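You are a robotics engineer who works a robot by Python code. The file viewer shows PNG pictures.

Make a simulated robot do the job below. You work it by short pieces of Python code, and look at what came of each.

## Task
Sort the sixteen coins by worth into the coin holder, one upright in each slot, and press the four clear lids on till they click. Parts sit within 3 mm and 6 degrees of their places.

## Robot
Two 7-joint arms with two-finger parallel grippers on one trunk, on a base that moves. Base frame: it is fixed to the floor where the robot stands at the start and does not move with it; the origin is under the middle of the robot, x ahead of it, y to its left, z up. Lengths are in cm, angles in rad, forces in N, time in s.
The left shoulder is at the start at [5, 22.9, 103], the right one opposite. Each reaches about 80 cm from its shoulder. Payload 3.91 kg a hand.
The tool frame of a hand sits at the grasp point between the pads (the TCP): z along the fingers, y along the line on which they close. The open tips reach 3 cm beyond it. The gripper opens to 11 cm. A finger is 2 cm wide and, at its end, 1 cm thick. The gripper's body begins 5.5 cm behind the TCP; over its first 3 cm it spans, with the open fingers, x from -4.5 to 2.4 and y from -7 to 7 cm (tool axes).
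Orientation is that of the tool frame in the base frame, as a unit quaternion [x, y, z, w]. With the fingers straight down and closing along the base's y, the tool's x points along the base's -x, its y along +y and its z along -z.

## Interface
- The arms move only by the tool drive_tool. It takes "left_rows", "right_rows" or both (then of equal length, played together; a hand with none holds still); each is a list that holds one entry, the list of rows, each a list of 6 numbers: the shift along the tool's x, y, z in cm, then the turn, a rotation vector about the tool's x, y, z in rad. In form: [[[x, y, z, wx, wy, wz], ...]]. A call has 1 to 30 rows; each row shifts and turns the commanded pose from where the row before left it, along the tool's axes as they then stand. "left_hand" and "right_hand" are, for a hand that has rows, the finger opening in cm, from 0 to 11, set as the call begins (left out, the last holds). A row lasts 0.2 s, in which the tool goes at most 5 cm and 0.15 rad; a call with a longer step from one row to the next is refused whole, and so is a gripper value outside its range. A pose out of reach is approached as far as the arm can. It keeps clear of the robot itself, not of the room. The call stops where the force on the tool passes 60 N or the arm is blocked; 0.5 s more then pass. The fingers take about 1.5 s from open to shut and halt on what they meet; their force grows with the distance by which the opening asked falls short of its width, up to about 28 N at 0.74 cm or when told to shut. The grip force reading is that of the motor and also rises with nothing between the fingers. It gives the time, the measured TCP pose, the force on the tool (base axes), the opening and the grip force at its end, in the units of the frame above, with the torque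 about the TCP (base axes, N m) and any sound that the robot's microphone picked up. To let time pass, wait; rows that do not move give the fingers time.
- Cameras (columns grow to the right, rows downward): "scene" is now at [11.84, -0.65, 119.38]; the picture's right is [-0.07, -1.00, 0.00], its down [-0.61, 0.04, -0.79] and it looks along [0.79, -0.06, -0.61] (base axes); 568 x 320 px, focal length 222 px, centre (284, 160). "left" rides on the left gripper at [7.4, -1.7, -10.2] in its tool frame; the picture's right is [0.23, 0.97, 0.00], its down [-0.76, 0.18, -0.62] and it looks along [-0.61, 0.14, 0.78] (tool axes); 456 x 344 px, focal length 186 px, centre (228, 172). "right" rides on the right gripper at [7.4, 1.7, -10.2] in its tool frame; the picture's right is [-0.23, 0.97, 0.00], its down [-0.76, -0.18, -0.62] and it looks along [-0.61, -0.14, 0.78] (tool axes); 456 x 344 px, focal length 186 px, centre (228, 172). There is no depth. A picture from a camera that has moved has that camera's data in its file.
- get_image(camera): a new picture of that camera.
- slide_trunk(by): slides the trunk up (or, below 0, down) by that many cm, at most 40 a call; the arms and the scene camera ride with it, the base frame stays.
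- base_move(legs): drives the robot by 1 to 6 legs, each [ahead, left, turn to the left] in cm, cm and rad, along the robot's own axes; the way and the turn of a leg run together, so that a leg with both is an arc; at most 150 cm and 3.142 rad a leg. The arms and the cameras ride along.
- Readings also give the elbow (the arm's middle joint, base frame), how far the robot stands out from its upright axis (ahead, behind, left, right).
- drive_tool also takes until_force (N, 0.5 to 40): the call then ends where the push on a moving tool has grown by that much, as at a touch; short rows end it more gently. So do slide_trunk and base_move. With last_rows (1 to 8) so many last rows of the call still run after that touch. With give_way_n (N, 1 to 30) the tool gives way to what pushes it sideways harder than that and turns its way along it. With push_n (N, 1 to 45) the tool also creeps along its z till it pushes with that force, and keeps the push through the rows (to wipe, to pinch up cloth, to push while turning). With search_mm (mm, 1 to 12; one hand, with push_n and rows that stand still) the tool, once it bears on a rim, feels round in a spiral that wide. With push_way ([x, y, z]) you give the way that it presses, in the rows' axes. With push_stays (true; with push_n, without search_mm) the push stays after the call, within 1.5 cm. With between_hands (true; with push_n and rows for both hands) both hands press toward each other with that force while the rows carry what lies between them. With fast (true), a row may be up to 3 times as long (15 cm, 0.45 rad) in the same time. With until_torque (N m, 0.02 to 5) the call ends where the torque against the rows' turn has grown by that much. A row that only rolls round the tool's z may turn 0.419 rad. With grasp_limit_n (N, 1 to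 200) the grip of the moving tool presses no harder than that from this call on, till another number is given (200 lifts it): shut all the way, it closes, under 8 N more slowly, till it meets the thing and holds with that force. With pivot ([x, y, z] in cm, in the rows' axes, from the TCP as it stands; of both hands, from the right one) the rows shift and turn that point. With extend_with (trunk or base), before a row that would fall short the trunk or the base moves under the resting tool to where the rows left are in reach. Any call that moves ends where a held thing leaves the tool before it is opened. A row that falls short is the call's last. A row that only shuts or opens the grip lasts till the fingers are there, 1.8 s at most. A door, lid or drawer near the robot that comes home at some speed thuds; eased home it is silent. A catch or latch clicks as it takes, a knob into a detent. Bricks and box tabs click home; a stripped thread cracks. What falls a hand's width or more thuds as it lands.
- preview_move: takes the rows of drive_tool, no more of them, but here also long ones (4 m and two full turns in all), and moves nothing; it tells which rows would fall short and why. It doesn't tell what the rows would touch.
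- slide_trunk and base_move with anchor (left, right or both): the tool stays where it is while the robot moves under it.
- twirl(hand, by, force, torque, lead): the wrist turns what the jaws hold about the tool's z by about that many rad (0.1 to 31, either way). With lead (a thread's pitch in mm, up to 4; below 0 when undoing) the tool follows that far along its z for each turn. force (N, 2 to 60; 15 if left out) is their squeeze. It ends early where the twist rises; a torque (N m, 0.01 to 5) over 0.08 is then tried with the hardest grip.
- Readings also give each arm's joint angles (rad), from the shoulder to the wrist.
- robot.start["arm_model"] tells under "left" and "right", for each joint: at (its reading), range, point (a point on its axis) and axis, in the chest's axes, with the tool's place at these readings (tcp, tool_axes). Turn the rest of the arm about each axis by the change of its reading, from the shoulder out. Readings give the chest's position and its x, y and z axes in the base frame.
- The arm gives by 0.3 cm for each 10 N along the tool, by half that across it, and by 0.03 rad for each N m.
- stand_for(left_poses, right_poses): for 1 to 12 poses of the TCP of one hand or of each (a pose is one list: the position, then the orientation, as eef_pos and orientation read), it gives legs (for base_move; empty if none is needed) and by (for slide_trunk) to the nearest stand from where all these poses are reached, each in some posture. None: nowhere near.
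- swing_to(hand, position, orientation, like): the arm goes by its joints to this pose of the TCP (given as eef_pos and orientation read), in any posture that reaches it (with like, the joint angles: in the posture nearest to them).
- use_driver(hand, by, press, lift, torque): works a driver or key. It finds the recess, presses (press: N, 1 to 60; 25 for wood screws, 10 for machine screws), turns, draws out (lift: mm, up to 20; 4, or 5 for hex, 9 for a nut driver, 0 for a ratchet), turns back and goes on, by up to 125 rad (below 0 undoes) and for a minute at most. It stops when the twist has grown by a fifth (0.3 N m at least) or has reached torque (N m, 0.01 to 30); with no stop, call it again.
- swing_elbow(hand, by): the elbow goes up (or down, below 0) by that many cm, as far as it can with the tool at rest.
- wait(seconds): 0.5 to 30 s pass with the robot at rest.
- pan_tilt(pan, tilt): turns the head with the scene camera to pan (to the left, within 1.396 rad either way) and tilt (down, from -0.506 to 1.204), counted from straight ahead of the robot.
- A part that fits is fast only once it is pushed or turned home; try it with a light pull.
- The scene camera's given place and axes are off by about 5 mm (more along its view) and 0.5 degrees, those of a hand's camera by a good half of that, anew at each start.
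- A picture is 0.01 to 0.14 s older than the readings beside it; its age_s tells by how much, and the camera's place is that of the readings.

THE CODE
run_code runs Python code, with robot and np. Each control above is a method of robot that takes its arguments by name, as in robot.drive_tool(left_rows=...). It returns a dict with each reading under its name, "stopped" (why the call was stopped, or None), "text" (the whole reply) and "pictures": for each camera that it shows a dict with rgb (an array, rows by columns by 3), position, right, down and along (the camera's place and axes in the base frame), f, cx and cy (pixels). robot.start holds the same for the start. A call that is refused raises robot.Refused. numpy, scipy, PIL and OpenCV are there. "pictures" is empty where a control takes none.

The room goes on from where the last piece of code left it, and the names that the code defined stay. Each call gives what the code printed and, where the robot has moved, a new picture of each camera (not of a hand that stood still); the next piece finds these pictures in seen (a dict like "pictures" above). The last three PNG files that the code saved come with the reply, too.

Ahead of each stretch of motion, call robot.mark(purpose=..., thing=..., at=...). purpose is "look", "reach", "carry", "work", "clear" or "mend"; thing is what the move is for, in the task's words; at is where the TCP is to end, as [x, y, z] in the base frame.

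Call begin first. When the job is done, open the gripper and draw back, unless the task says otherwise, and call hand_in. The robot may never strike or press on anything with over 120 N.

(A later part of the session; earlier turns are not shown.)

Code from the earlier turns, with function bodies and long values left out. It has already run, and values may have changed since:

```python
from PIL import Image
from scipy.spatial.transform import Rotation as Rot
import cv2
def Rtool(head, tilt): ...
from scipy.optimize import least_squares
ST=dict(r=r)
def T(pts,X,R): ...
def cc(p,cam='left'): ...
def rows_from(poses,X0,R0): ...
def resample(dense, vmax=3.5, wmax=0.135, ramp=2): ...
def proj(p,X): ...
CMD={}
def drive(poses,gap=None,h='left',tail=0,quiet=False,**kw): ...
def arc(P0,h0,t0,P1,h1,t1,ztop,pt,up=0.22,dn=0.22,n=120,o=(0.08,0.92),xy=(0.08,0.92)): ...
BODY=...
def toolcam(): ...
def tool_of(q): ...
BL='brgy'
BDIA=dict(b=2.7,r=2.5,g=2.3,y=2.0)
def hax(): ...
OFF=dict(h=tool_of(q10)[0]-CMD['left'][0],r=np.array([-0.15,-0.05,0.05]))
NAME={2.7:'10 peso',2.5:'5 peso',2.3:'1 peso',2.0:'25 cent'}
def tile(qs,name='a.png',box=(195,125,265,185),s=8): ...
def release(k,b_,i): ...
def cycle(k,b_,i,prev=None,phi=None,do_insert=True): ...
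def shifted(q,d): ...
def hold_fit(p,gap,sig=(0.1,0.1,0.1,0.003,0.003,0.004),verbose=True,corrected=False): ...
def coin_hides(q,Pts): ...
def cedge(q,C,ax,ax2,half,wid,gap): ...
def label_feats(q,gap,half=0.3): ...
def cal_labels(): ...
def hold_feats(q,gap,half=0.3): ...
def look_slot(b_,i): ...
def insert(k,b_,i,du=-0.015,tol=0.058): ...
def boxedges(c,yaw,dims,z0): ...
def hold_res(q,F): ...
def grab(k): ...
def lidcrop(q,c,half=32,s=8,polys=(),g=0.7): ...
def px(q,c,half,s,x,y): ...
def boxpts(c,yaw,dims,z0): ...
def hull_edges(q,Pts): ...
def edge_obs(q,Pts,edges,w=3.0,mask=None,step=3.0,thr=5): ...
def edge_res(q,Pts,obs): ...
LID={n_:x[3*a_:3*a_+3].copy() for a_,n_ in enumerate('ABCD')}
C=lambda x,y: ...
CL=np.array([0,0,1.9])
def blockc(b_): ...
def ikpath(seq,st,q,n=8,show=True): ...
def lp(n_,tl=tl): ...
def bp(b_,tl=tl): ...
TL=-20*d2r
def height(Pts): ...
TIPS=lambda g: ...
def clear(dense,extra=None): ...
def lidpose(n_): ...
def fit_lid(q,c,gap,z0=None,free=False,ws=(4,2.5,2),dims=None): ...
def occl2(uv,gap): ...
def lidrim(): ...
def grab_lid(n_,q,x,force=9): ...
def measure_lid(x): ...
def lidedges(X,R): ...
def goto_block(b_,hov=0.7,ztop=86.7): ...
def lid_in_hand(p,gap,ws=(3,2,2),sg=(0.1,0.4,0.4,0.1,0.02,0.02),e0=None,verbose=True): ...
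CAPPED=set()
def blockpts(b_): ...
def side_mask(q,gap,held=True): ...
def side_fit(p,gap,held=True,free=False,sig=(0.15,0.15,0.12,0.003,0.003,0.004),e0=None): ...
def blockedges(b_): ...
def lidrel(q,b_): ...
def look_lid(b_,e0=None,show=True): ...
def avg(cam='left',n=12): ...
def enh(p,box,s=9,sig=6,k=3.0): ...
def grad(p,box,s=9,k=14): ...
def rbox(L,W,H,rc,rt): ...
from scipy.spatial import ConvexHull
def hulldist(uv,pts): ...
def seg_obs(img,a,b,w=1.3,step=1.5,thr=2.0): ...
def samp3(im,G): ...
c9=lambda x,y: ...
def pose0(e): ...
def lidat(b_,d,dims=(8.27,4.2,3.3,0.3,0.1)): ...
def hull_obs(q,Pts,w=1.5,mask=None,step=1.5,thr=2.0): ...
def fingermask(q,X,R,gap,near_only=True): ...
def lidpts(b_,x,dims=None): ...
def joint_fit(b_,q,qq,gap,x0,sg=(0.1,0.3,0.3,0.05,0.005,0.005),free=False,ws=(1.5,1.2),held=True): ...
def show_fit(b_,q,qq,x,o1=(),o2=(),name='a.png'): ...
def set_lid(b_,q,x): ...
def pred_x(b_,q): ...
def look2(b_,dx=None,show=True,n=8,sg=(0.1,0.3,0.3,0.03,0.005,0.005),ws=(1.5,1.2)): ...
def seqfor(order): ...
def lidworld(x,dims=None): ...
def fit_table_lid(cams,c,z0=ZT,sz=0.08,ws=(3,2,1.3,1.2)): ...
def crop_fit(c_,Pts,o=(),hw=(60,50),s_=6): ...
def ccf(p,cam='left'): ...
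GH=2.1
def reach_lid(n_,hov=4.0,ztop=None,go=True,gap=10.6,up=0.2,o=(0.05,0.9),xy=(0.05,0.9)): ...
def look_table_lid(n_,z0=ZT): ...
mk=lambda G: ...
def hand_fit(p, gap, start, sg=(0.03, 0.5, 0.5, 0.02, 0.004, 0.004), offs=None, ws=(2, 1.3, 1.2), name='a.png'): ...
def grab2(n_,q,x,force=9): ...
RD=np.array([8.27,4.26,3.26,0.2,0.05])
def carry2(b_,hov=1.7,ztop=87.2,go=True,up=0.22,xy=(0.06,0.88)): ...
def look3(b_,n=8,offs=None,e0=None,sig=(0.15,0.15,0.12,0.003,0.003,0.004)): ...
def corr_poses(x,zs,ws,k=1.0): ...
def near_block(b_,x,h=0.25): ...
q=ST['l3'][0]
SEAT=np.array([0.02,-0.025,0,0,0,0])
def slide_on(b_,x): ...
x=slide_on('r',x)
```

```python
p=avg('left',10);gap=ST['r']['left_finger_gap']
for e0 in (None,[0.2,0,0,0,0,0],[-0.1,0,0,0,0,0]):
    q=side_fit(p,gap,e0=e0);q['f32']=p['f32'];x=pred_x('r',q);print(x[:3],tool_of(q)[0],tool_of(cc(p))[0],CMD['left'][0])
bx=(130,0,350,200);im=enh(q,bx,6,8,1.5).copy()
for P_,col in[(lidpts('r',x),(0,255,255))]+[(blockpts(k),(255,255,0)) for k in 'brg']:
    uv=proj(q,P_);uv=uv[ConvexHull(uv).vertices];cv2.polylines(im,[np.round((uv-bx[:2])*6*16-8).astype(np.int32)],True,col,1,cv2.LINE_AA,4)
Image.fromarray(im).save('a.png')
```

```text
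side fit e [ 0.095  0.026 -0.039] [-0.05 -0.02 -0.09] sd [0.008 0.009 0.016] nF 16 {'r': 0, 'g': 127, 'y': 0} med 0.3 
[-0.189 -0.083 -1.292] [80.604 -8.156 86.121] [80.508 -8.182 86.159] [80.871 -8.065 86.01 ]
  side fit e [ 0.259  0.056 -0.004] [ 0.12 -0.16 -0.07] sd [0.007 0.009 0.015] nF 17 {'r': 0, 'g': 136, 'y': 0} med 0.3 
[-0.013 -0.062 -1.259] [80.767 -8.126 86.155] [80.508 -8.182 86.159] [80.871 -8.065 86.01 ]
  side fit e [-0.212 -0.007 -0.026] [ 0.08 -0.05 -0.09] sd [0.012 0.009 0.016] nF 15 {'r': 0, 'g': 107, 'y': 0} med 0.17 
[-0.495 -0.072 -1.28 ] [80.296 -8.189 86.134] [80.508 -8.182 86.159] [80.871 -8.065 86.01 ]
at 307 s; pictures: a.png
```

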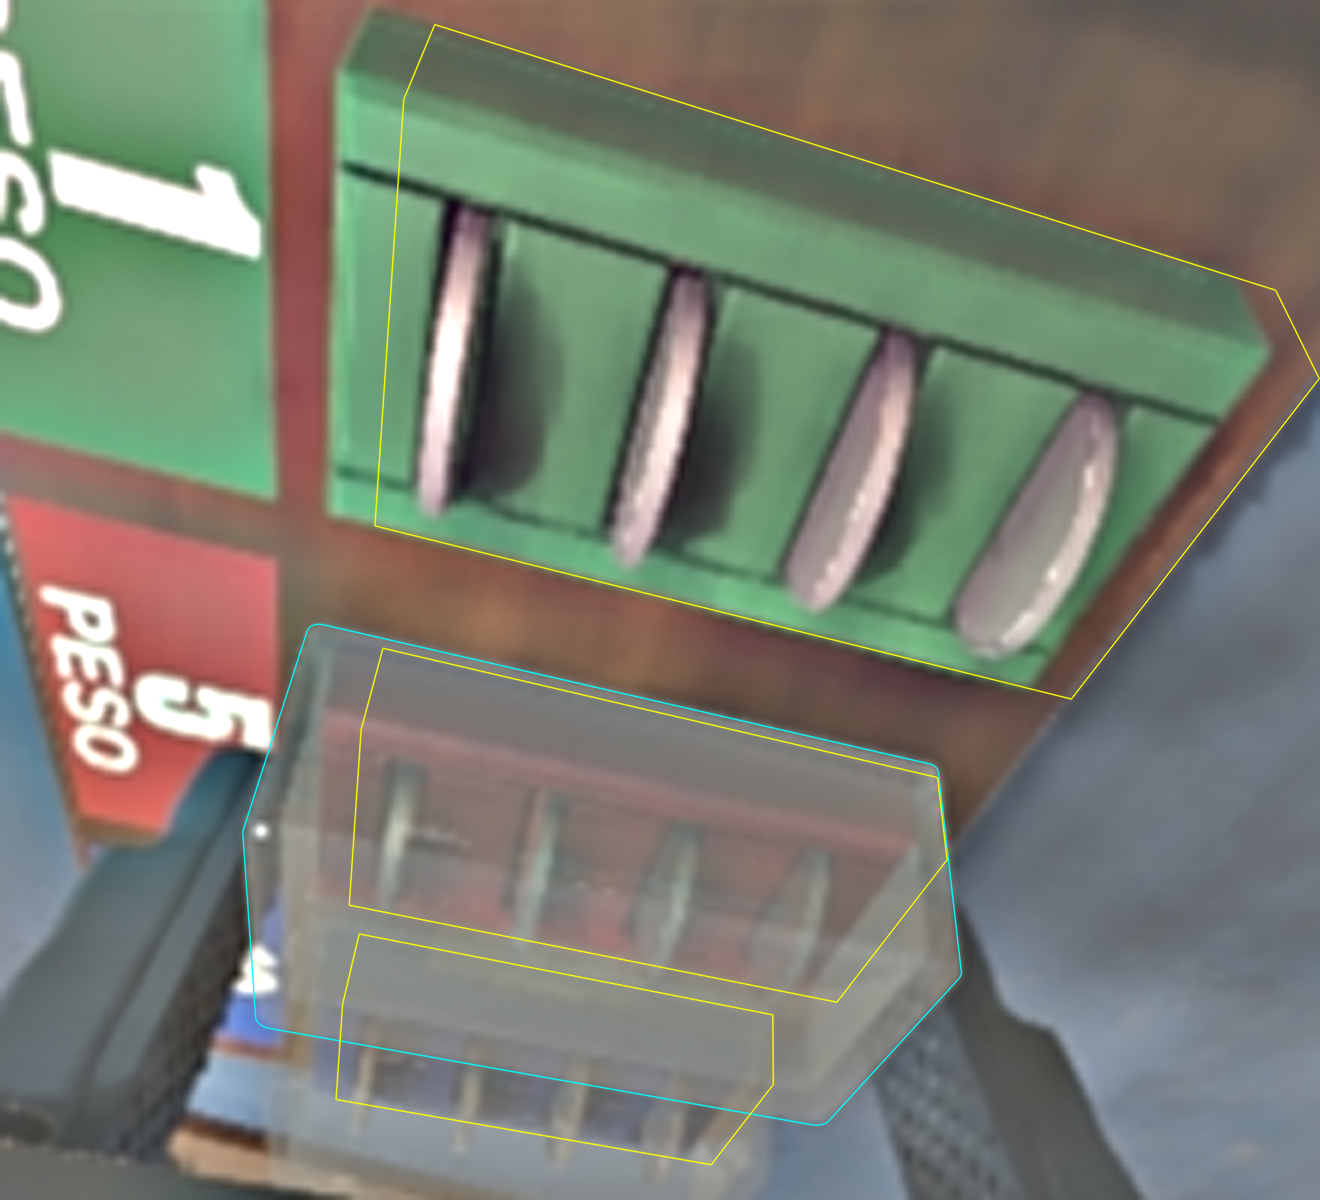

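```python
def side_best(p,gap,held=True,sig=(0.25,0.25,0.2,0.003,0.003,0.004)):
    import io,contextlib
    base=CMD['left'][0]+OFF['b']-tool_of(cc(p))[0];best=None;ux,uy=hax()
    for d in (0*ux,0.17*ux,-0.17*ux,0.15*uy,-0.15*uy):
        with contextlib.redirect_stdout(io.StringIO()): q=side_fit(p,gap,held=held,e0=np.r_[base+d,0,0,0],sig=sig)
        mk,mk2=side_mask(q,gap,held);sc=0
        for b_ in BL:
            Pts=blockpts(b_)
            if b_ in CAPPED or ((Pts-q['position'])@np.array(q['along'])<2).any(): continue
            ob=edge_obs(q,Pts,hull_edges(q,Pts),1.5,mask=lambda G:mk(G[3:-3]),thr=6);sc+=np.exp(-0.5*(edge_res(q,Pts,ob)/0.5)**2).sum()
        F=[f_ for f_ in hold_feats(q,gap,0.3) if not mk2(np.array([f_[4]])).any()];sc+=2*np.exp(-0.5*(np.array(hold_res(q,F))/0.04)**2).sum() if F else 0
        if best is None or sc>best[0]: best=(sc,q)
    print('  side score %.0f'%best[0],'tool-cmd',(tool_of(best[1])[0]-CMD['left'][0]).round(2));q=best[1];q['f32']=p['f32'];return q
q=side_best(p,gap);print(pred_x('r',q)[:3])
def press(b_):
    Xc,Rc=CMD['left']
    robot.mark(purpose="work",thing="press the clear lid on the %s block till it clicks"%NAME[BDIA[b_]],at=(Xc+[0,0,-0.2]).tolist())
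    r=drive([(Xc+[0,0,-z],Rc) for z in(0.04,0.15,0.35,0.55,0.75,0.92,1.05,1.12)],gap=0,grasp_limit_n=22,until_force=24,tail=1);return r
r=press('r')
```

```text
side score 151 tool-cmd [-0.1  -0.06  0.15]
[-0.012 -0.062 -1.259]
t 308.5 pos [80.84, -8.08, 85.97] F [0.2, -0.3, 21.7] gap 8.24 21.8 q [1.79, 2.17, -1.63, 1.89, 1.82, -1.58, -1.15] elb [50.81, 4.31, 99.15] chz 102.69
   ['heard: snap']
at 309 s; pictures: scene
```

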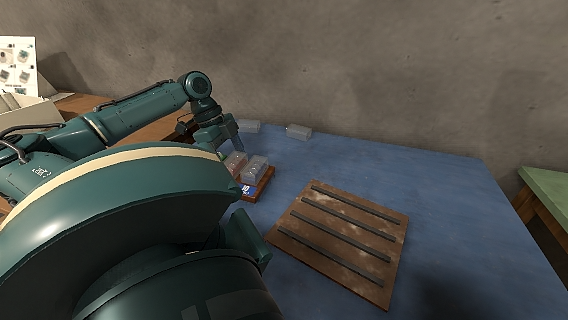

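```python
def pull(b_,D):
    Xc,Rc=CMD['left']
    robot.mark(purpose="work",thing="light pull on the %s block's lid"%NAME[BDIA[b_]],at=(Xc+[0,0,D]).tolist())
    r=drive([(Xc+[0,0,z*D],Rc) for z in(0.26,0.6,0.86,1)],tail=2)
    p=avg('left',8);ST['lid']=hand_fit(p,r['left_finger_gap'],ST['lid'],offs=[(0,0),(0,0.1)],name=None);q=side_best(p,r['left_finger_gap']);x=pred_x(b_,q);print('  lid',x[:3],np.degrees(x[3:]))
    Image.fromarray(np.hstack([crop_fit(q,lidpts(b_,x),(),(70,65),6),enh(q,(160,70,300,200),6,8,2.5)])).save('a.png');return r
r=pull('r',1.2)
```

```text
t 310.0 pos [80.83, -8.03, 85.97] F [-0.7, -0.4, -6.0] gap 8.26 22.1 q [1.79, 2.17, -1.62, 1.9, 1.82, -1.59, -1.14] elb [51.05, 4.66, 98.99] chz 102.5
  in hand: shift [-0.001 -0.008  0.004] turn [0.66 0.18 0.03] score 190 of 203 others []
  side score 152 tool-cmd [-0.08 -0.03 -0.07]
  lid [ 0.032 -0.035 -1.385] [ 0.71  -0.179  0.307]
at 310 s; pictures: scene, a.png
```

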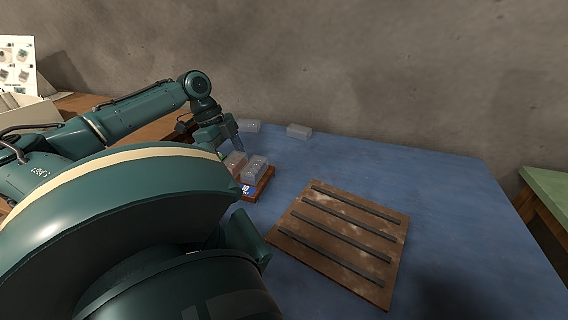

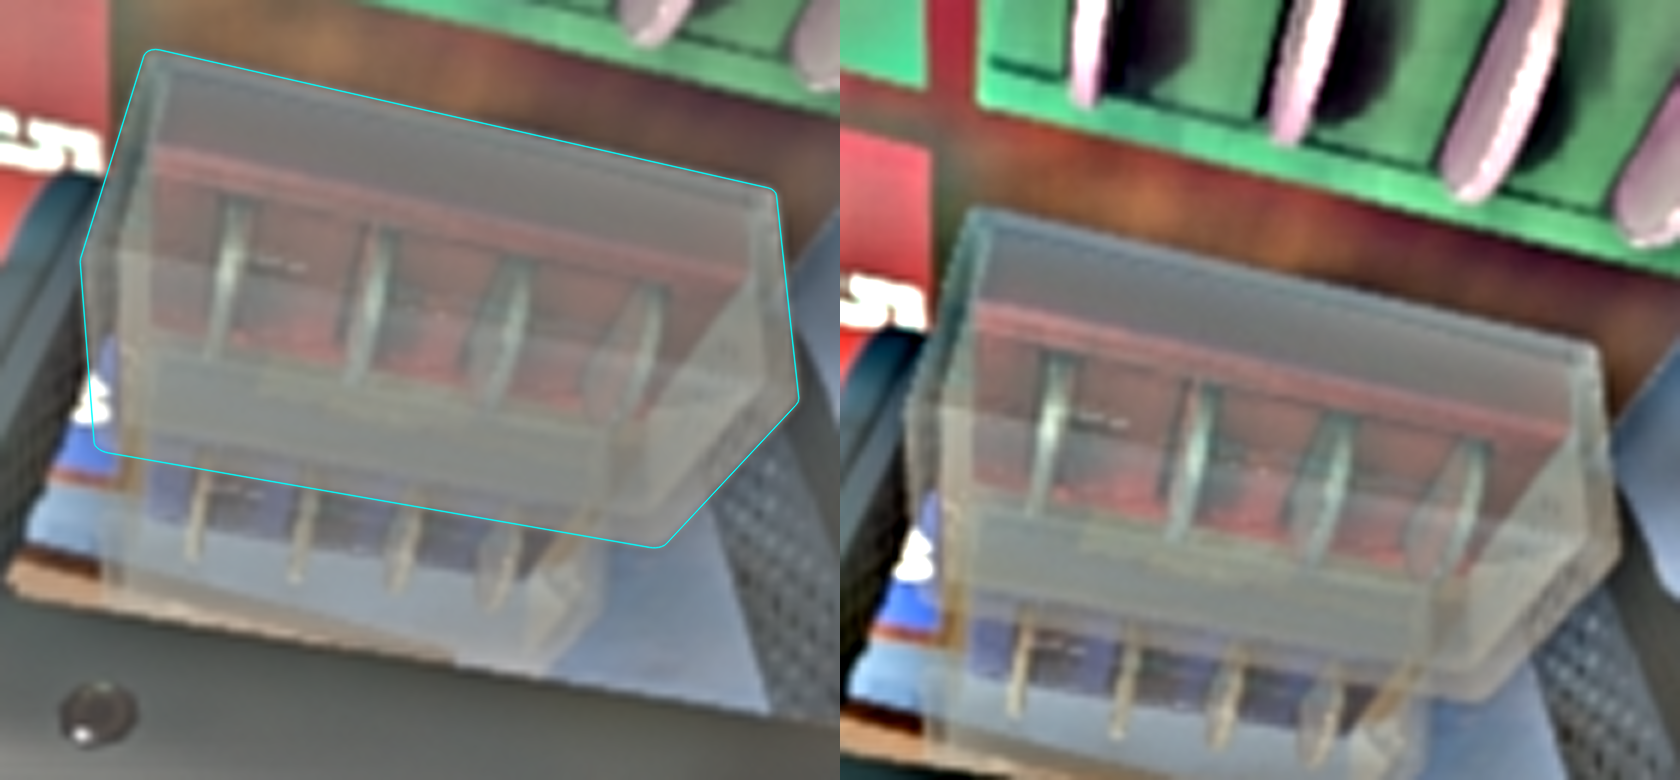

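```python
CAPPED.add('r');SEAT=np.array([0.025,-0.03,0,0,0,0])
s=ccf(avg('scene',10),'scene');ims=[]
for n_,c in (('C',[109.3,-15.6,1.49]),('B',[105.5,3.3,1.886])):
    x,ob=fit_table_lid([(s,None)],c,z0=79.9,sz=0.001,ws=(2,1.3,1.2));ims.append(crop_fit(s,lidworld(x),ob[0],(25,20),12));LID[n_]=x[:3].copy()
p=ccf(avg('left',8));x,ob=fit_table_lid([(p,lambda G:occl2(G,8.3))],LID['C'],z0=79.9,sz=0.1,ws=(3,2,1.3));ims.append(crop_fit(p,lidworld(x),ob[0],(50,40),6))
Image.fromarray(np.hstack(ims)).save('a.png')
def next_lid(n_,hov=4.0,ztop=88.6,go=True,gap=10.6,relax=0.2):
    Xc,Rc=CMD['left'];h0,t0=ST['ht'];Xs=Xc-[0,0,relax];P0=Xs+Rc@CL;P1,h1=lidpose(n_);P1=P1+[0,0,hov]
    dense=arc(P0,h0,t0,P1,h1,TL,ztop,CL,up=0.12,dn=0.16,o=(0.14,0.92),xy=(0.11,0.92))
    poses=resample(dense,vmax=3.6,wmax=0.14,ramp=2);c=clear(dense,TIPS(gap));c1=clear(dense[15:],TIPS(gap));print('  clear',c,c1,len(poses))
    wall=min((0.8-((T(np.vstack([BODY,TIPS(gap)]),X,R)[:,:2]-[110.8,16.9])@[0.994,0.111])).min() for X,R in dense);print('  wall',wall)
    poses=[(Xs,Rc)]*2+poses
    pv=robot.preview_move(left_rows=[rows_from(poses,*CMD['left'])[:30]])['text'];print('  ',pv[:300])
    if go:
        assert c[0]>0.4 and c1[0]>0.9 and pv.startswith('every row')
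        robot.mark(purpose="reach",thing="let go of the fitted lid and reach the next clear lid",at=(poses[-1][0]-[0,0,hov]).tolist())
        r=drive(poses,gap=gap,tail=1);ST['ht']=(h1,TL);assert not r['stopped']
    return poses
poses=next_lid('C',go=False);print(np.array([np.r_[X+R@CL,np.arctan2(R[1,0],R[0,0])] for X,R in poses]).round(2))
```

```text
lid [109.091 -15.711   1.497  79.9  ] sd [0.048 0.052 0.021 0.001] n [31] mad [np.float64(0.16)]
  lid [105.351   3.323   1.864  79.9  ] sd [0.054 0.062 0.026 0.001] n [30] mad [np.float64(0.21)]
  lid [109.426 -15.932   1.493  79.81 ] sd [0.051 0.027 0.007 0.019] n [107] mad [np.float64(0.14)]
  clear (0.53, 0, 120) (1.58, 9, 105) 14
  wall 3.576213345224865
   every row is in reach
[[ 80.96  -8.71  84.11   1.69]
 [ 80.96  -8.71  84.11   1.69]
 [ 80.96  -8.71  85.22   1.69]
 [ 81.    -8.72  87.44   1.69]
 [ 82.92  -9.2   88.6    1.81]
 [ 85.6   -9.87  88.6    1.94]
 [ 88.52 -10.59  88.6    2.07]
 [ 91.55 -11.35  88.6    2.2 ]
 [ 94.61 -12.11  88.6    2.33]
 [ 97.65 -12.87  88.6    2.46]
 [100.63 -13.61  88.6    2.59]
 [103.49 -14.32  88.6    2.72]
 [106.12 -14.97  88.42   2.84]
 [108.3  -15.51  87.85   2.97]
 [109.08 -15.71  87.08   3.06]
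 [109.09 -15.71  86.     3.07]]
at 310 s; pictures: scene, a.png
```

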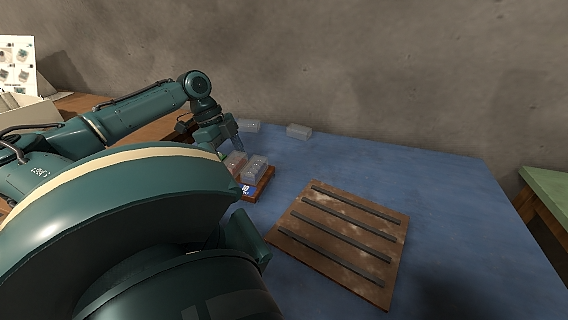

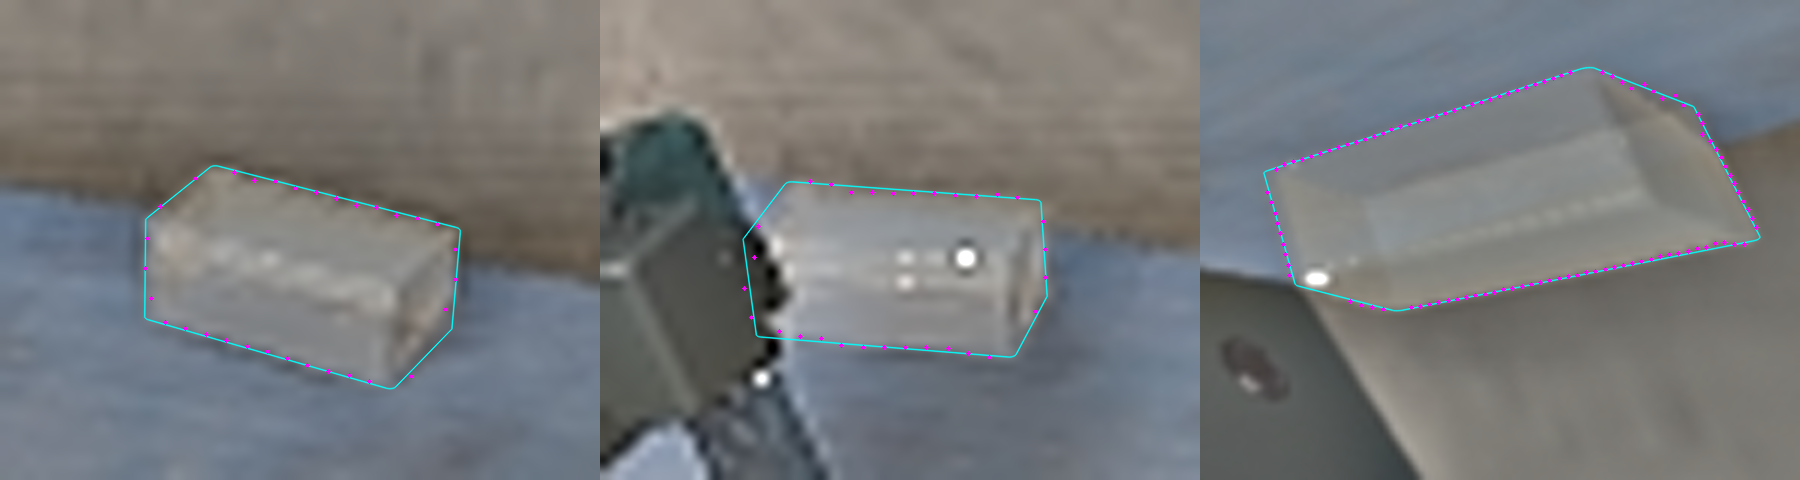

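```python
LID['C']=np.array([109.3,-15.75,1.495])
def next_lid(n_,hov=4.0,ztop=88.8,go=True,gap=10.6,relax=0.2):
    Xc,Rc=CMD['left'];h0,t0=ST['ht'];Xs=Xc-[0,0,relax];P0=Xs+Rc@CL;P1,h1=lidpose(n_);P1=P1+[0,0,hov]
    dense=arc(P0,h0,t0,P1,h1,TL,ztop,CL,up=0.12,dn=0.16,o=(0.15,0.92),xy=(0.13,0.92))
    poses=resample(dense,vmax=3.3,wmax=0.135,ramp=3);c=clear(dense,TIPS(gap));c1=clear(dense[15:],TIPS(gap));print('  clear',c,c1,len(poses))
    poses=[(Xs,Rc)]*2+poses
    pv=robot.preview_move(left_rows=[rows_from(poses,*CMD['left'])[:30]])['text'];print('  ',pv[:300])
    assert c[0]>0.4 and c1[0]>0.9 and pv.startswith('every row')
    robot.mark(purpose="clear",thing="fitted clear lid",at=poses[4][0].tolist())
    r=drive(poses[:2],gap=gap,quiet=True) if False else None
    robot.mark(purpose="reach",thing="next clear lid",at=(poses[-1][0]-[0,0,hov]).tolist())
    r=drive(poses,gap=gap,tail=1);ST['ht']=(h1,TL);assert not r['stopped']
def look_table_lid(n_):
    import io,contextlib
    p=ccf(avg('left',8));gap=ST['r']['left_finger_gap'];mk=lambda G:occl2(G,gap);c=LID[n_];la=np.array([np.cos(c[2]),np.sin(c[2]),0]);sa=np.array([la[1],-la[0],0]);res=[]
    for d,z0 in ((0*la,79.9),(0.35*sa,79.9),(-0.35*sa,79.9),(0.35*la,79.9),(-0.35*la,79.9),(0.35*sa,79.65),(0.3*(la+sa),79.8),(0.3*(sa-la),79.8)):
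        with contextlib.redirect_stdout(io.StringIO()): x,ob=fit_table_lid([(p,mk)],c+d,z0=z0,sz=0.3,ws=(3,2,1.3,1.2))
        res.append((float(np.exp(-0.5*(hulldist(proj(p,lidworld(x)),ob[0])/0.4)**2).sum()),x,ob))
    res.sort(key=lambda t:-t[0]);sc,x,ob=res[0];print('  lid',x,'scores',[round(t[0]) for t in res],len(ob[0]))
    Image.fromarray(crop_fit(p,lidworld(x),ob[0],(75,60),7)).save('a.png')
    X,R=tool_of(p);print('  to go',np.r_[x[:2],x[3]+GH]-(X+R@CL),'tool-cmd',X-CMD['left'][0]);return p,x
next_lid('C');p,x=look_table_lid('C')
```

```text
clear (0.53, 0, 120) (1.88, 11, 105) 15
   every row is in reach
t 313.8 pos [108.51, -15.66, 87.74] F [0.2, -0.2, 0.9] gap 10.54 0.1 q [1.6, 1.32, -1.51, 1.15, 1.44, -1.32, 0.31] elb [73.55, -6.04, 103.28] chz 102.97
  lid [109.16  -15.616   1.499  79.913] scores [160, 146, 143, 131, 131, 126, 125, 118] 173
  to go [ 0.037  0.07  -3.906] tool-cmd [-0.168  0.059 -0.079]
at 314 s; pictures: scene, left, a.png
```

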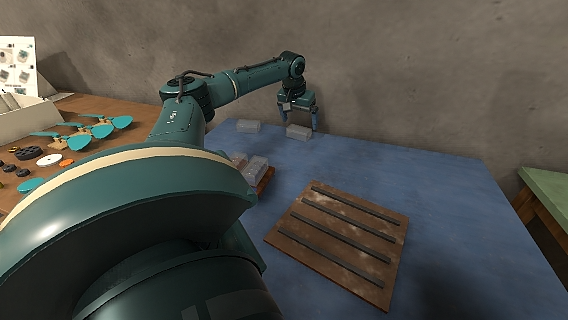

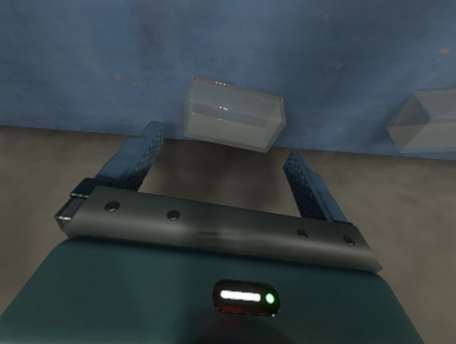

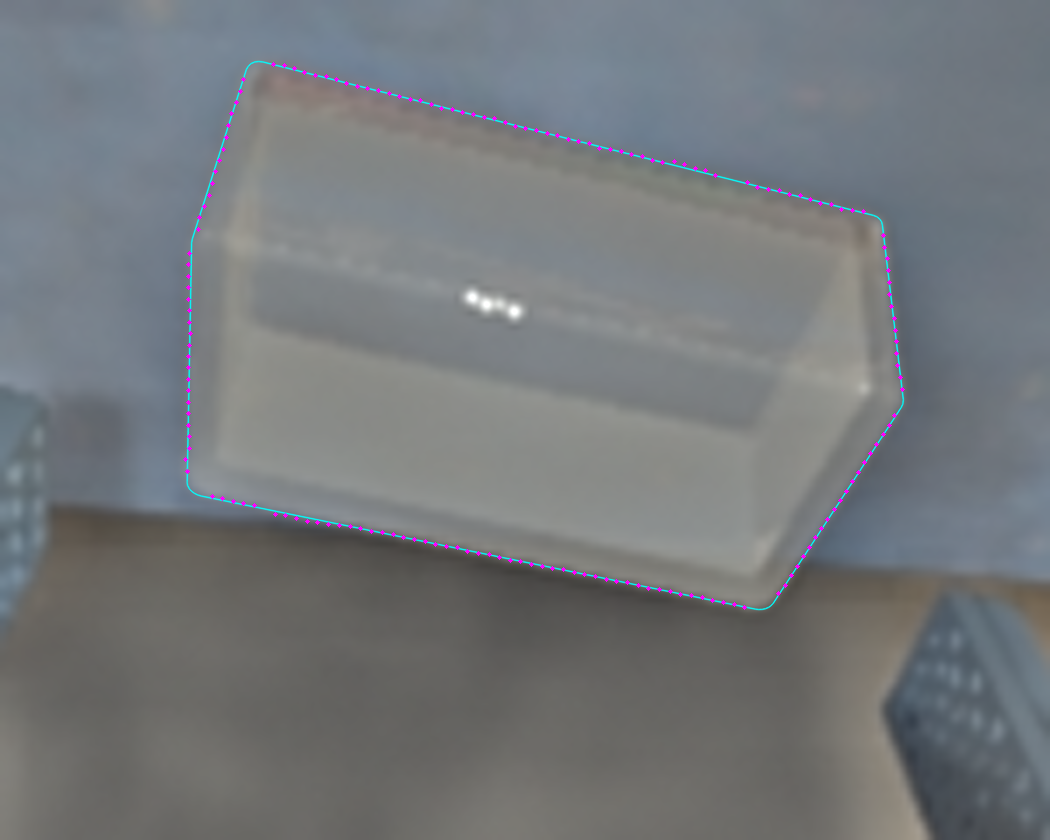

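```python
xb,obb=fit_table_lid([(p,lambda G:occl2(G,10.5))],LID['B'],z0=79.9,sz=0.05,ws=(3,2,1.3))
grab2('C',p,x)
poses=carry2('g',go=False);print(np.array([X+R@ST['lid'][0] for X,R in poses]).round(1))
```

```text
lid [105.464   3.239   1.876  79.862] sd [0.017 0.021 0.004 0.018] n [99] mad [np.float64(0.11)]
  to go [ 0.037  0.07  -3.906] 0.06418080408942335
t 316.8 pos [108.6, -15.75, 84.05] F [-0.4, 0.1, 0.0] gap 8.25 8.4 q [1.51, 1.32, -1.53, 1.15, 1.46, -1.22, 0.32] elb [73.56, -6.11, 102.51] chz 102.97
  in hand: shift [ 0.019 -0.059 -0.036] turn [3.57 0.08 0.39] score 163 of 196 others [(160, [0.04, -0.09]), (140, [-0.3, -0.07]), (126, [0.03, -0.22]), (113, [0.06, 0.35])]
  lid in tool [ 0.791 -0.004  3.881]
  clear (8.23, 0, 120) (1.31, 89, 90) 18
   every row is in reach
[[109.3 -15.7  80.6]
 [109.2 -15.7  81.9]
 [108.4 -15.3  83.5]
 [106.6 -14.5  85. ]
 [104.4 -13.5  85.9]
 [102.2 -12.5  86.6]
 [ 99.9 -11.4  87. ]
 [ 97.6 -10.4  87.2]
 [ 95.3  -9.3  87.2]
 [ 93.   -8.3  87.2]
 [ 90.6  -7.2  87.2]
 [ 88.3  -6.2  87.2]
 [ 86.   -5.1  87.2]
 [ 83.6  -4.   87.2]
 [ 81.4  -3.   87.2]
 [ 80.3  -2.5  87. ]
 [ 80.1  -2.5  85.9]
 [ 80.1  -2.5  85.2]]
at 317 s; pictures: scene, left, a.png
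```

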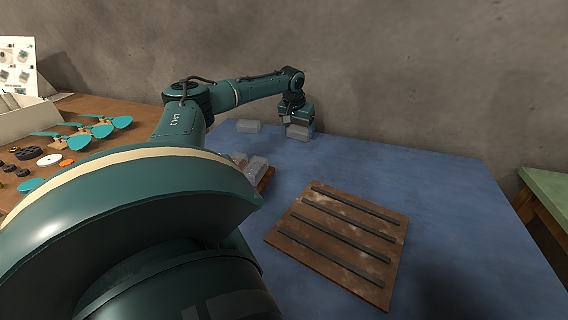

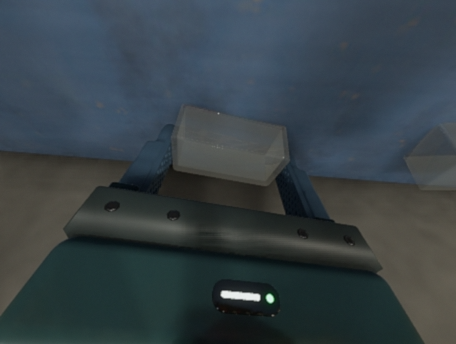

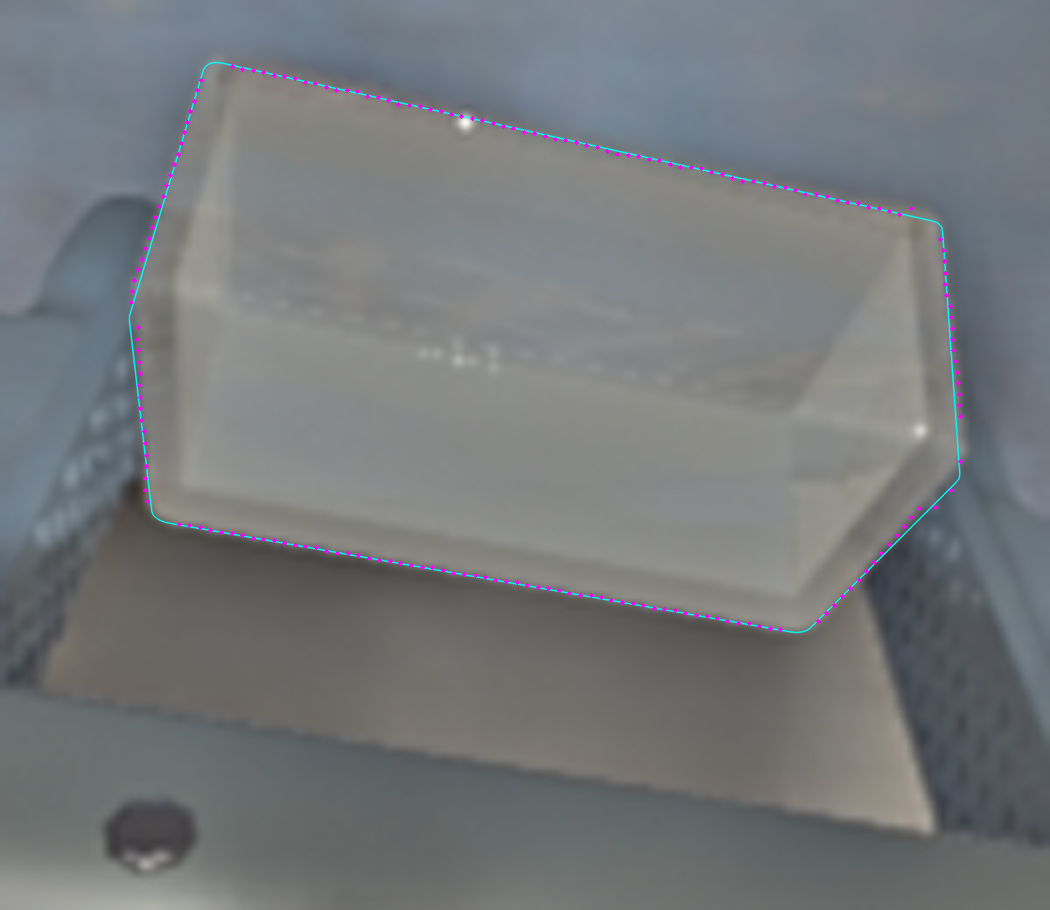

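```python
LID['B']=xb[:3].copy()
def refit_level():
    R=Rtool(np.pi/2,TL);start=(CL+R.T@[0,0,-GH]+[0,-0.02,0],R.T)
    ST['lid']=hand_fit(avg('left',10),ST['r']['left_finger_gap'],start,sg=(0.03,0.5,0.5,0.002,0.003,0.003),offs=[(0,0),(0.1,0),(0.06,0.08),(0.2,0.1),(-0.1,0)],ws=(1.5,1.2,1.2),name='b.png');ST['lid0']=ST['lid'];print('  lid in tool',ST['lid'][0])
refit_level()
carry2('g')
def look3(b_,n=8,offs=None,keep=False):
    p=avg('left',n);gap=ST['r']['left_finger_gap'];old=ST['lid']
    new=hand_fit(p,gap,old,offs=offs,name=None,sg=(0.03,0.5,0.5,0.01,0.003,0.003),ws=(1.3,1.1,1.1))
    if not keep: ST['lid']=new
    q=side_best(p,gap);x=pred_x(b_,q);ST['l3']=(q,x)
    print('  lid u,v,z',x[:3],'roll,pitch,yaw',np.degrees(x[3:]).round(2),'in tool',ST['lid'][0])
    bx=(130,0,340,200);im=enh(q,bx,6,8,1.5).copy()
    for P_,col in[(lidpts(b_,x),(0,255,255))]+[(blockpts(k),(255,255,0)) for k in 'brgy' if k not in CAPPED and ((blockpts(k)-q['position'])@q['along']>2).all()]:
        uv=proj(q,P_);uv=uv[ConvexHull(uv).vertices];cv2.polylines(im,[np.round((uv-bx[:2])*6*16-8).astype(np.int32)],True,col,1,cv2.LINE_AA,4)
    Image.fromarray(im).save('a.png');return x
x=look3('g')
```

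```text
in hand: shift [0.013 0.068 0.132] turn [-0.2   0.09  0.16] score 161 of 196 others [(158, [-0.19, -0.19]), (157, [0.04, -0.08]), (157, [0.04, -0.08])]
  lid in tool [ 0.73  -0.01   3.729]
  clear (8.23, 0, 120) (1.43, 89, 90) 18
   every row is in reach
t 320.8 pos [80.05, -1.84, 89.03] F [0.4, 0.3, 0.2] gap 8.25 8.1 q [1.73, 2.19, -1.49, 1.72, 1.86, -1.72, -1.32] elb [49.9, 4.86, 100.58] chz 102.83
  in hand: shift [-0.008 -0.025 -0.726] turn [ 0.69 -0.07 -0.18] score 159 of 184 others [(150, [0.03, -0.65]), (149, [-0.02, 0.03]), (147, [-0.04, -0.22]), (146, [-0.23, -0.22]), (120, [-0.17, -0.38]), (100, [0.14, -0.2])]
  side score 154 tool-cmd [-0.07  0.04  0.06]
  lid u,v,z [-0.033  0.04   1.017] roll,pitch,yaw [ 0.22 -0.01 -0.11] in tool [ 0.976 -0.017  4.412]
at 321 s; pictures: scene, left, b.png, a.png
```

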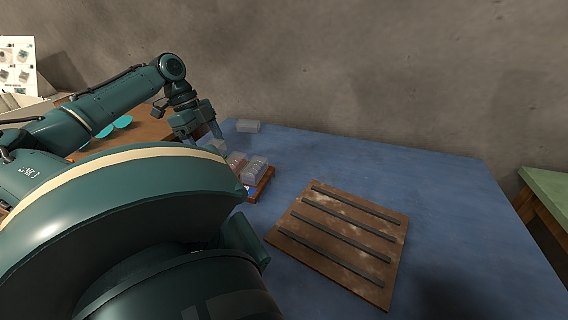

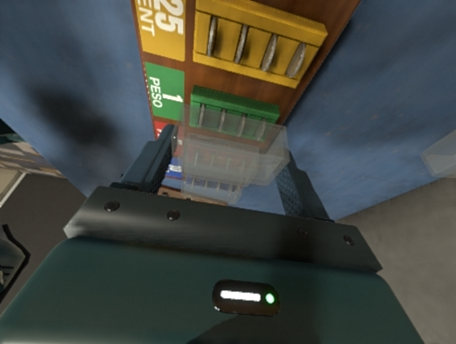

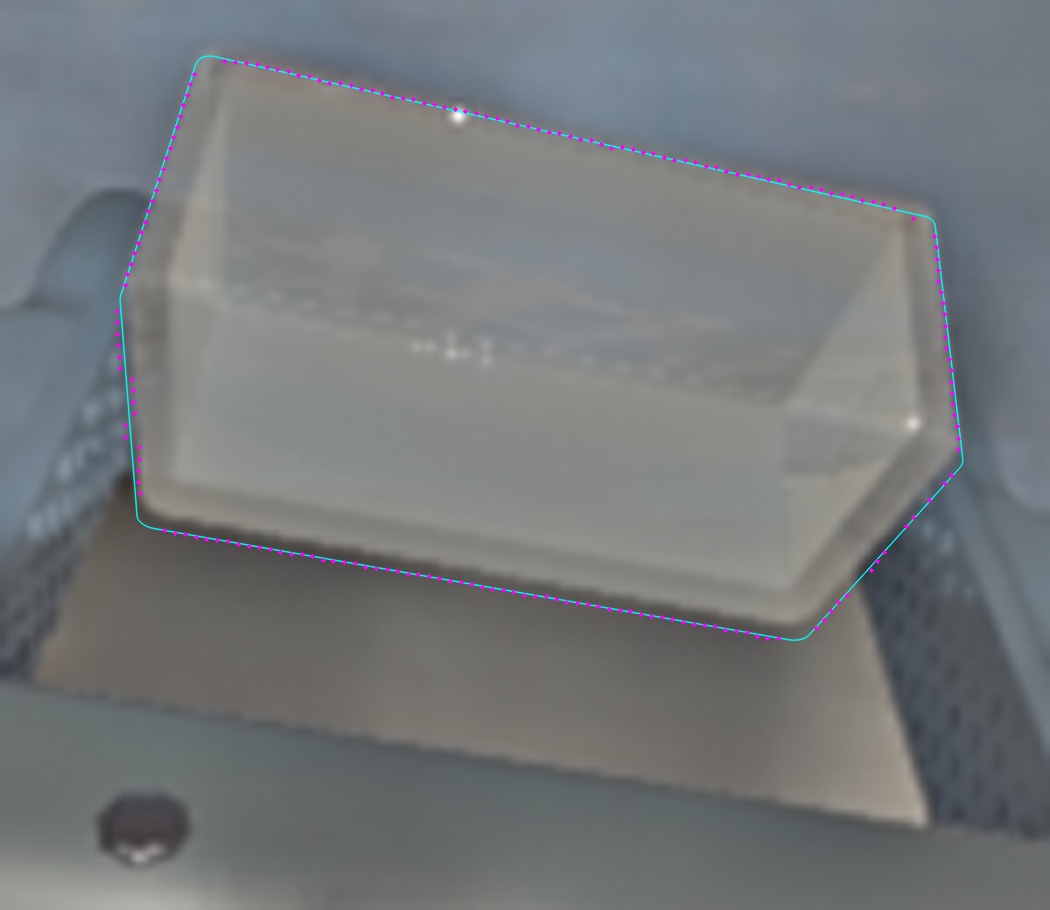

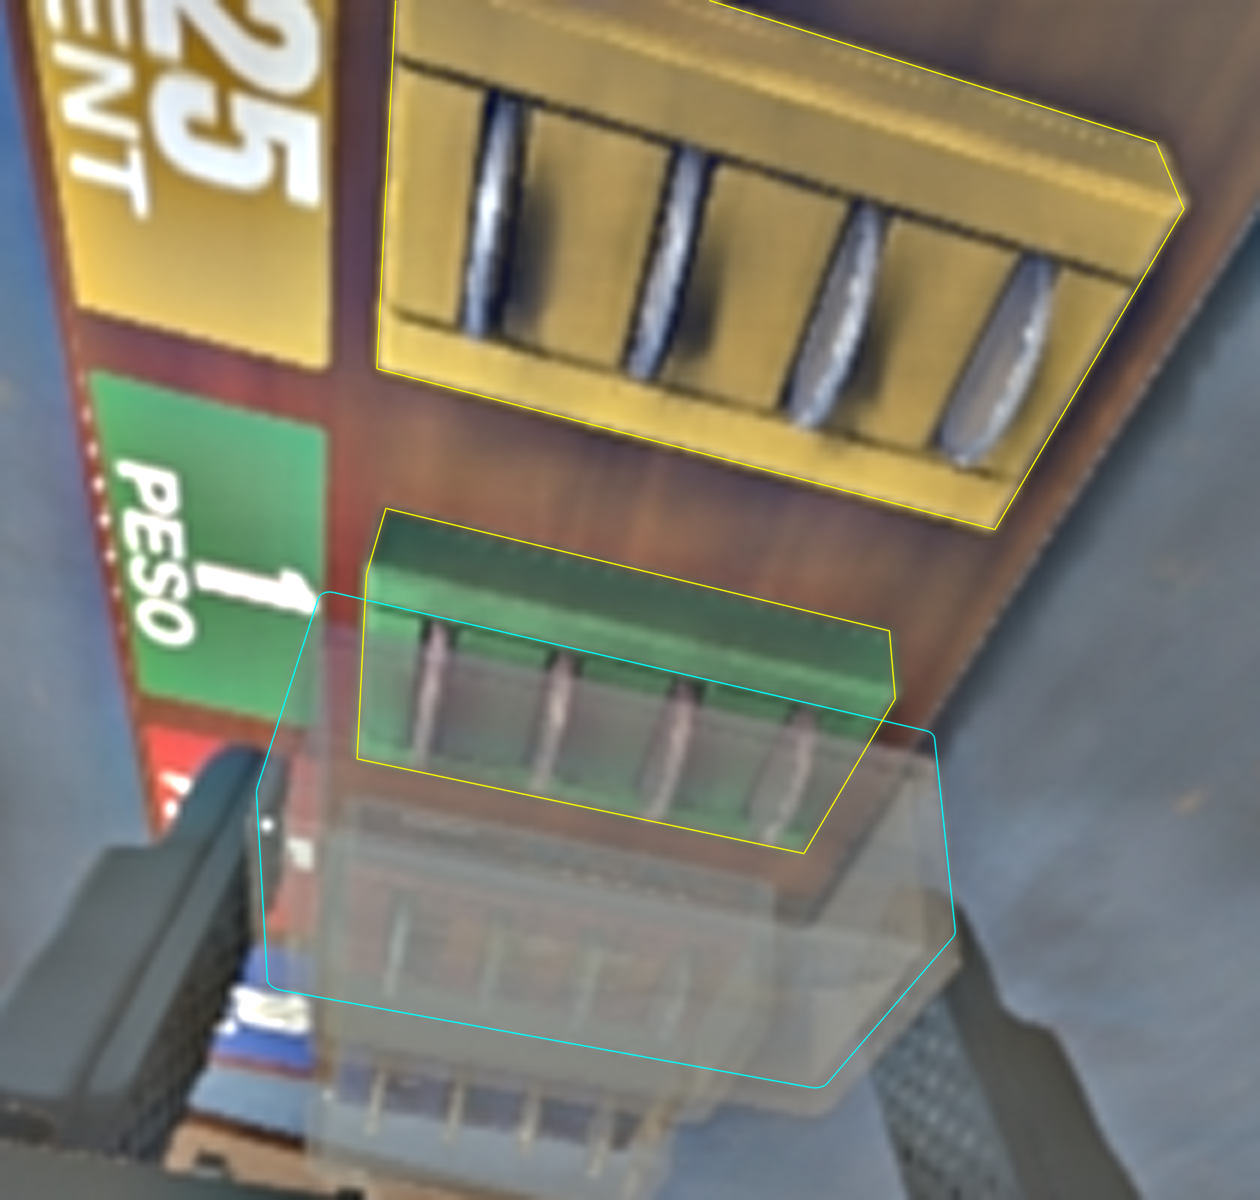

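```python
def edge_strength(q,Pts):
    uv=proj(q,Pts);V=uv[ConvexHull(uv).vertices];img=q['f32'];tot=[]
    for a,b in zip(V,np.roll(V,-1,0)):
        Ln=np.linalg.norm(b-a)
        if Ln<8: continue
        t=(b-a)/Ln;nv=np.array([-t[1],t[0]]);c=a+t*np.arange(1.5,Ln-1.5,1.0)[:,None]
        g=np.linalg.norm(np.stack([samp3(img[...,ch],c+0.6*nv)-samp3(img[...,ch],c-0.6*nv) for ch in range(3)],-1),axis=1)/1.2
        tot.append(np.sqrt(np.minimum(g,25)).mean()*np.sqrt(Ln))
    return float(np.sum(tot))
def hand_fit(p,gap,start,sg=(0.03,0.5,0.5,0.01,0.003,0.003),offs=None,ws=(1.3,1.1,1.1),name='a.png'):
    tc=dict(toolcam());tc['rgb']=p['rgb'];tc['f32']=p['f32'];pl0,Rl0=start;piv=np.array([0,0,2.0]);sg=np.array(sg);B=rbox(*RD)
    def pose_(e): Rn=Rl0@Rot.from_rotvec(e[3:]).as_matrix();return pl0+Rl0@(piv+e[:3])-Rn@piv,Rn
    def pts(e): a,b=pose_(e);return B@b.T+a
    grid=[(edge_strength(tc,pts(np.array([0,a,b,0,0,0.]))),a,b) for a in np.arange(-0.35,0.36,0.05) for b in np.arange(-0.8,0.31,0.05)];grid.sort(reverse=True)
    picks=[]
    for g_ in grid:
        if all(abs(g_[1]-k[1])+abs(g_[2]-k[2])>0.16 for k in picks): picks.append(g_)
        if len(picks)==4: break
    e=np.array([0,picks[0][1],picks[0][2],0,0,0.])
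    for w in ws:
        ob=hull_obs(tc,pts(e),w,thr=3)
        def f(e): rs=hulldist(proj(tc,pts(e)),ob)/0.3;return np.r_[np.sign(rs)*np.sqrt(2*np.log1p(rs**2/2)),e/sg]
        e=least_squares(f,e,x_scale=sg).x
    print('  in hand: shift',e[:3],'turn',np.degrees(e[3:]).round(2),'mad %.2f'%np.median(np.abs(hulldist(proj(tc,pts(e)),ob))),'grid',np.round(picks,2).tolist())
    if name: Image.fromarray(crop_fit(tc,pts(e),ob,(75,65),7)).save(name)
    return pose_(e)
R=Rtool(np.pi/2,TL);LNOM=(CL+R.T@[0,0,-GH]+[0,-0.02,0],R.T);ST['lid']=LNOM
x=look3('g')
```

```text
in hand: shift [ 0.005  0.061 -0.053] turn [-1.36  0.53 -0.06] mad 0.17 grid [[165.33, 0.05, -0.05], [158.13, -0.05, -0.15], [151.29, 0.15, 0.05], [138.4, 0.25, 0.15]]
  side score 161 tool-cmd [-0.07  0.04  0.05]
  lid u,v,z [-0.049 -0.004  1.553] roll,pitch,yaw [-1.63  0.48 -0.14] in tool [ 0.749 -0.033  3.918]
at 321 s; pictures: a.png
```

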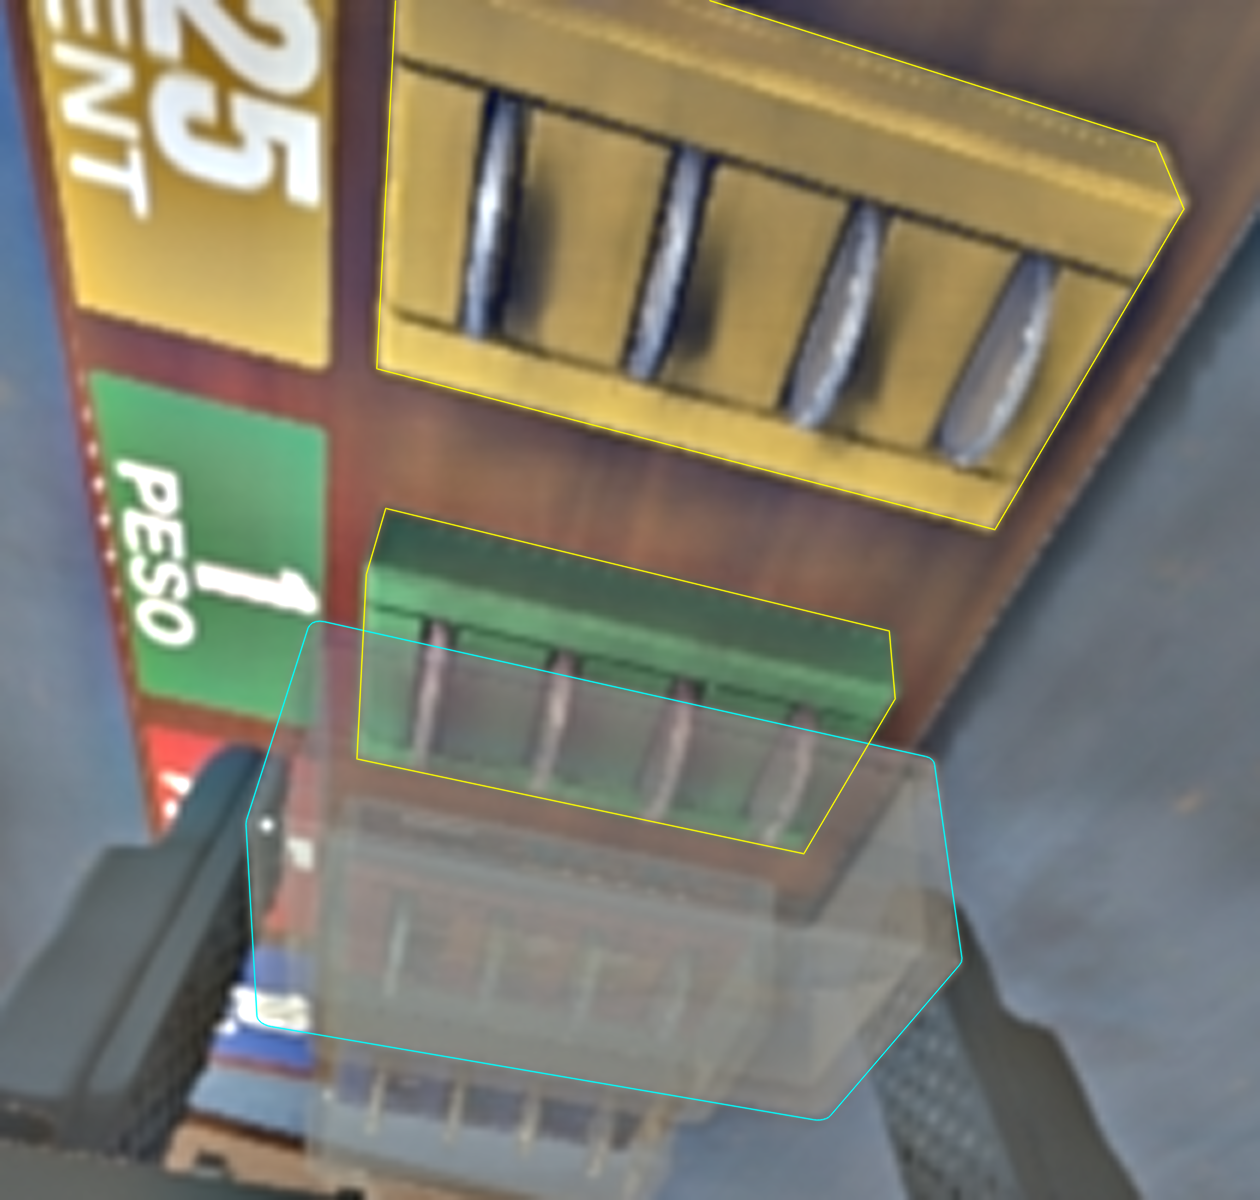

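```python
ST['lid']=hand_fit(avg('left',10),8.25,LNOM,sg=(0.03,0.5,0.5,0.002,0.002,0.002),name=None);print(ST['lid'][0])
x=pred_x('g',ST['l3'][0]);print(x[:3],np.degrees(x[3:]))
def near_block(b_,x,h=0.28):
    D=x[2]-h;r=drive(corr_poses(x-SEAT,D*np.array([0.15,0.45,0.8,1]),(0.6,1,1,1)),tail=1,until_force=4);assert not r['stopped']
    return look3(b_,keep=True)
x=near_block('g',x)
```

```text
in hand: shift [ 0.006  0.042 -0.07 ] turn [-0.14  0.36  0.07] mad 0.14 grid [[166.85, 0.05, -0.05], [159.78, -0.05, -0.15], [152.88, 0.15, 0.05], [139.92, 0.25, 0.15]]
[ 0.777 -0.027  3.927]
[-0.042  0.02   1.536] [-0.416  0.314 -0.01 ]
t 322.1 pos [80.16, -1.8, 87.82] F [0.3, -0.2, -0.5] gap 8.25 8.0 q [1.74, 2.2, -1.52, 1.73, 1.84, -1.68, -1.33] elb [49.76, 4.8, 99.92] chz 102.83
  in hand: shift [-0.001  0.086 -0.039] turn [-0.44 -0.24 -0.24] mad 0.24 grid [[171.51, 0.05, -0.05], [163.32, 0.15, 0.05], [157.01, -0.05, -0.15], [147.24, 0.3, 0.1]]
  side score 163 tool-cmd [-0.04 -0.02  0.1 ]
  lid u,v,z [ 0.059 -0.091  0.329] roll,pitch,yaw [-0.23 -0.11  0.07] in tool [ 0.777 -0.027  3.927]
at 322 s; pictures: scene, left, a.png
```

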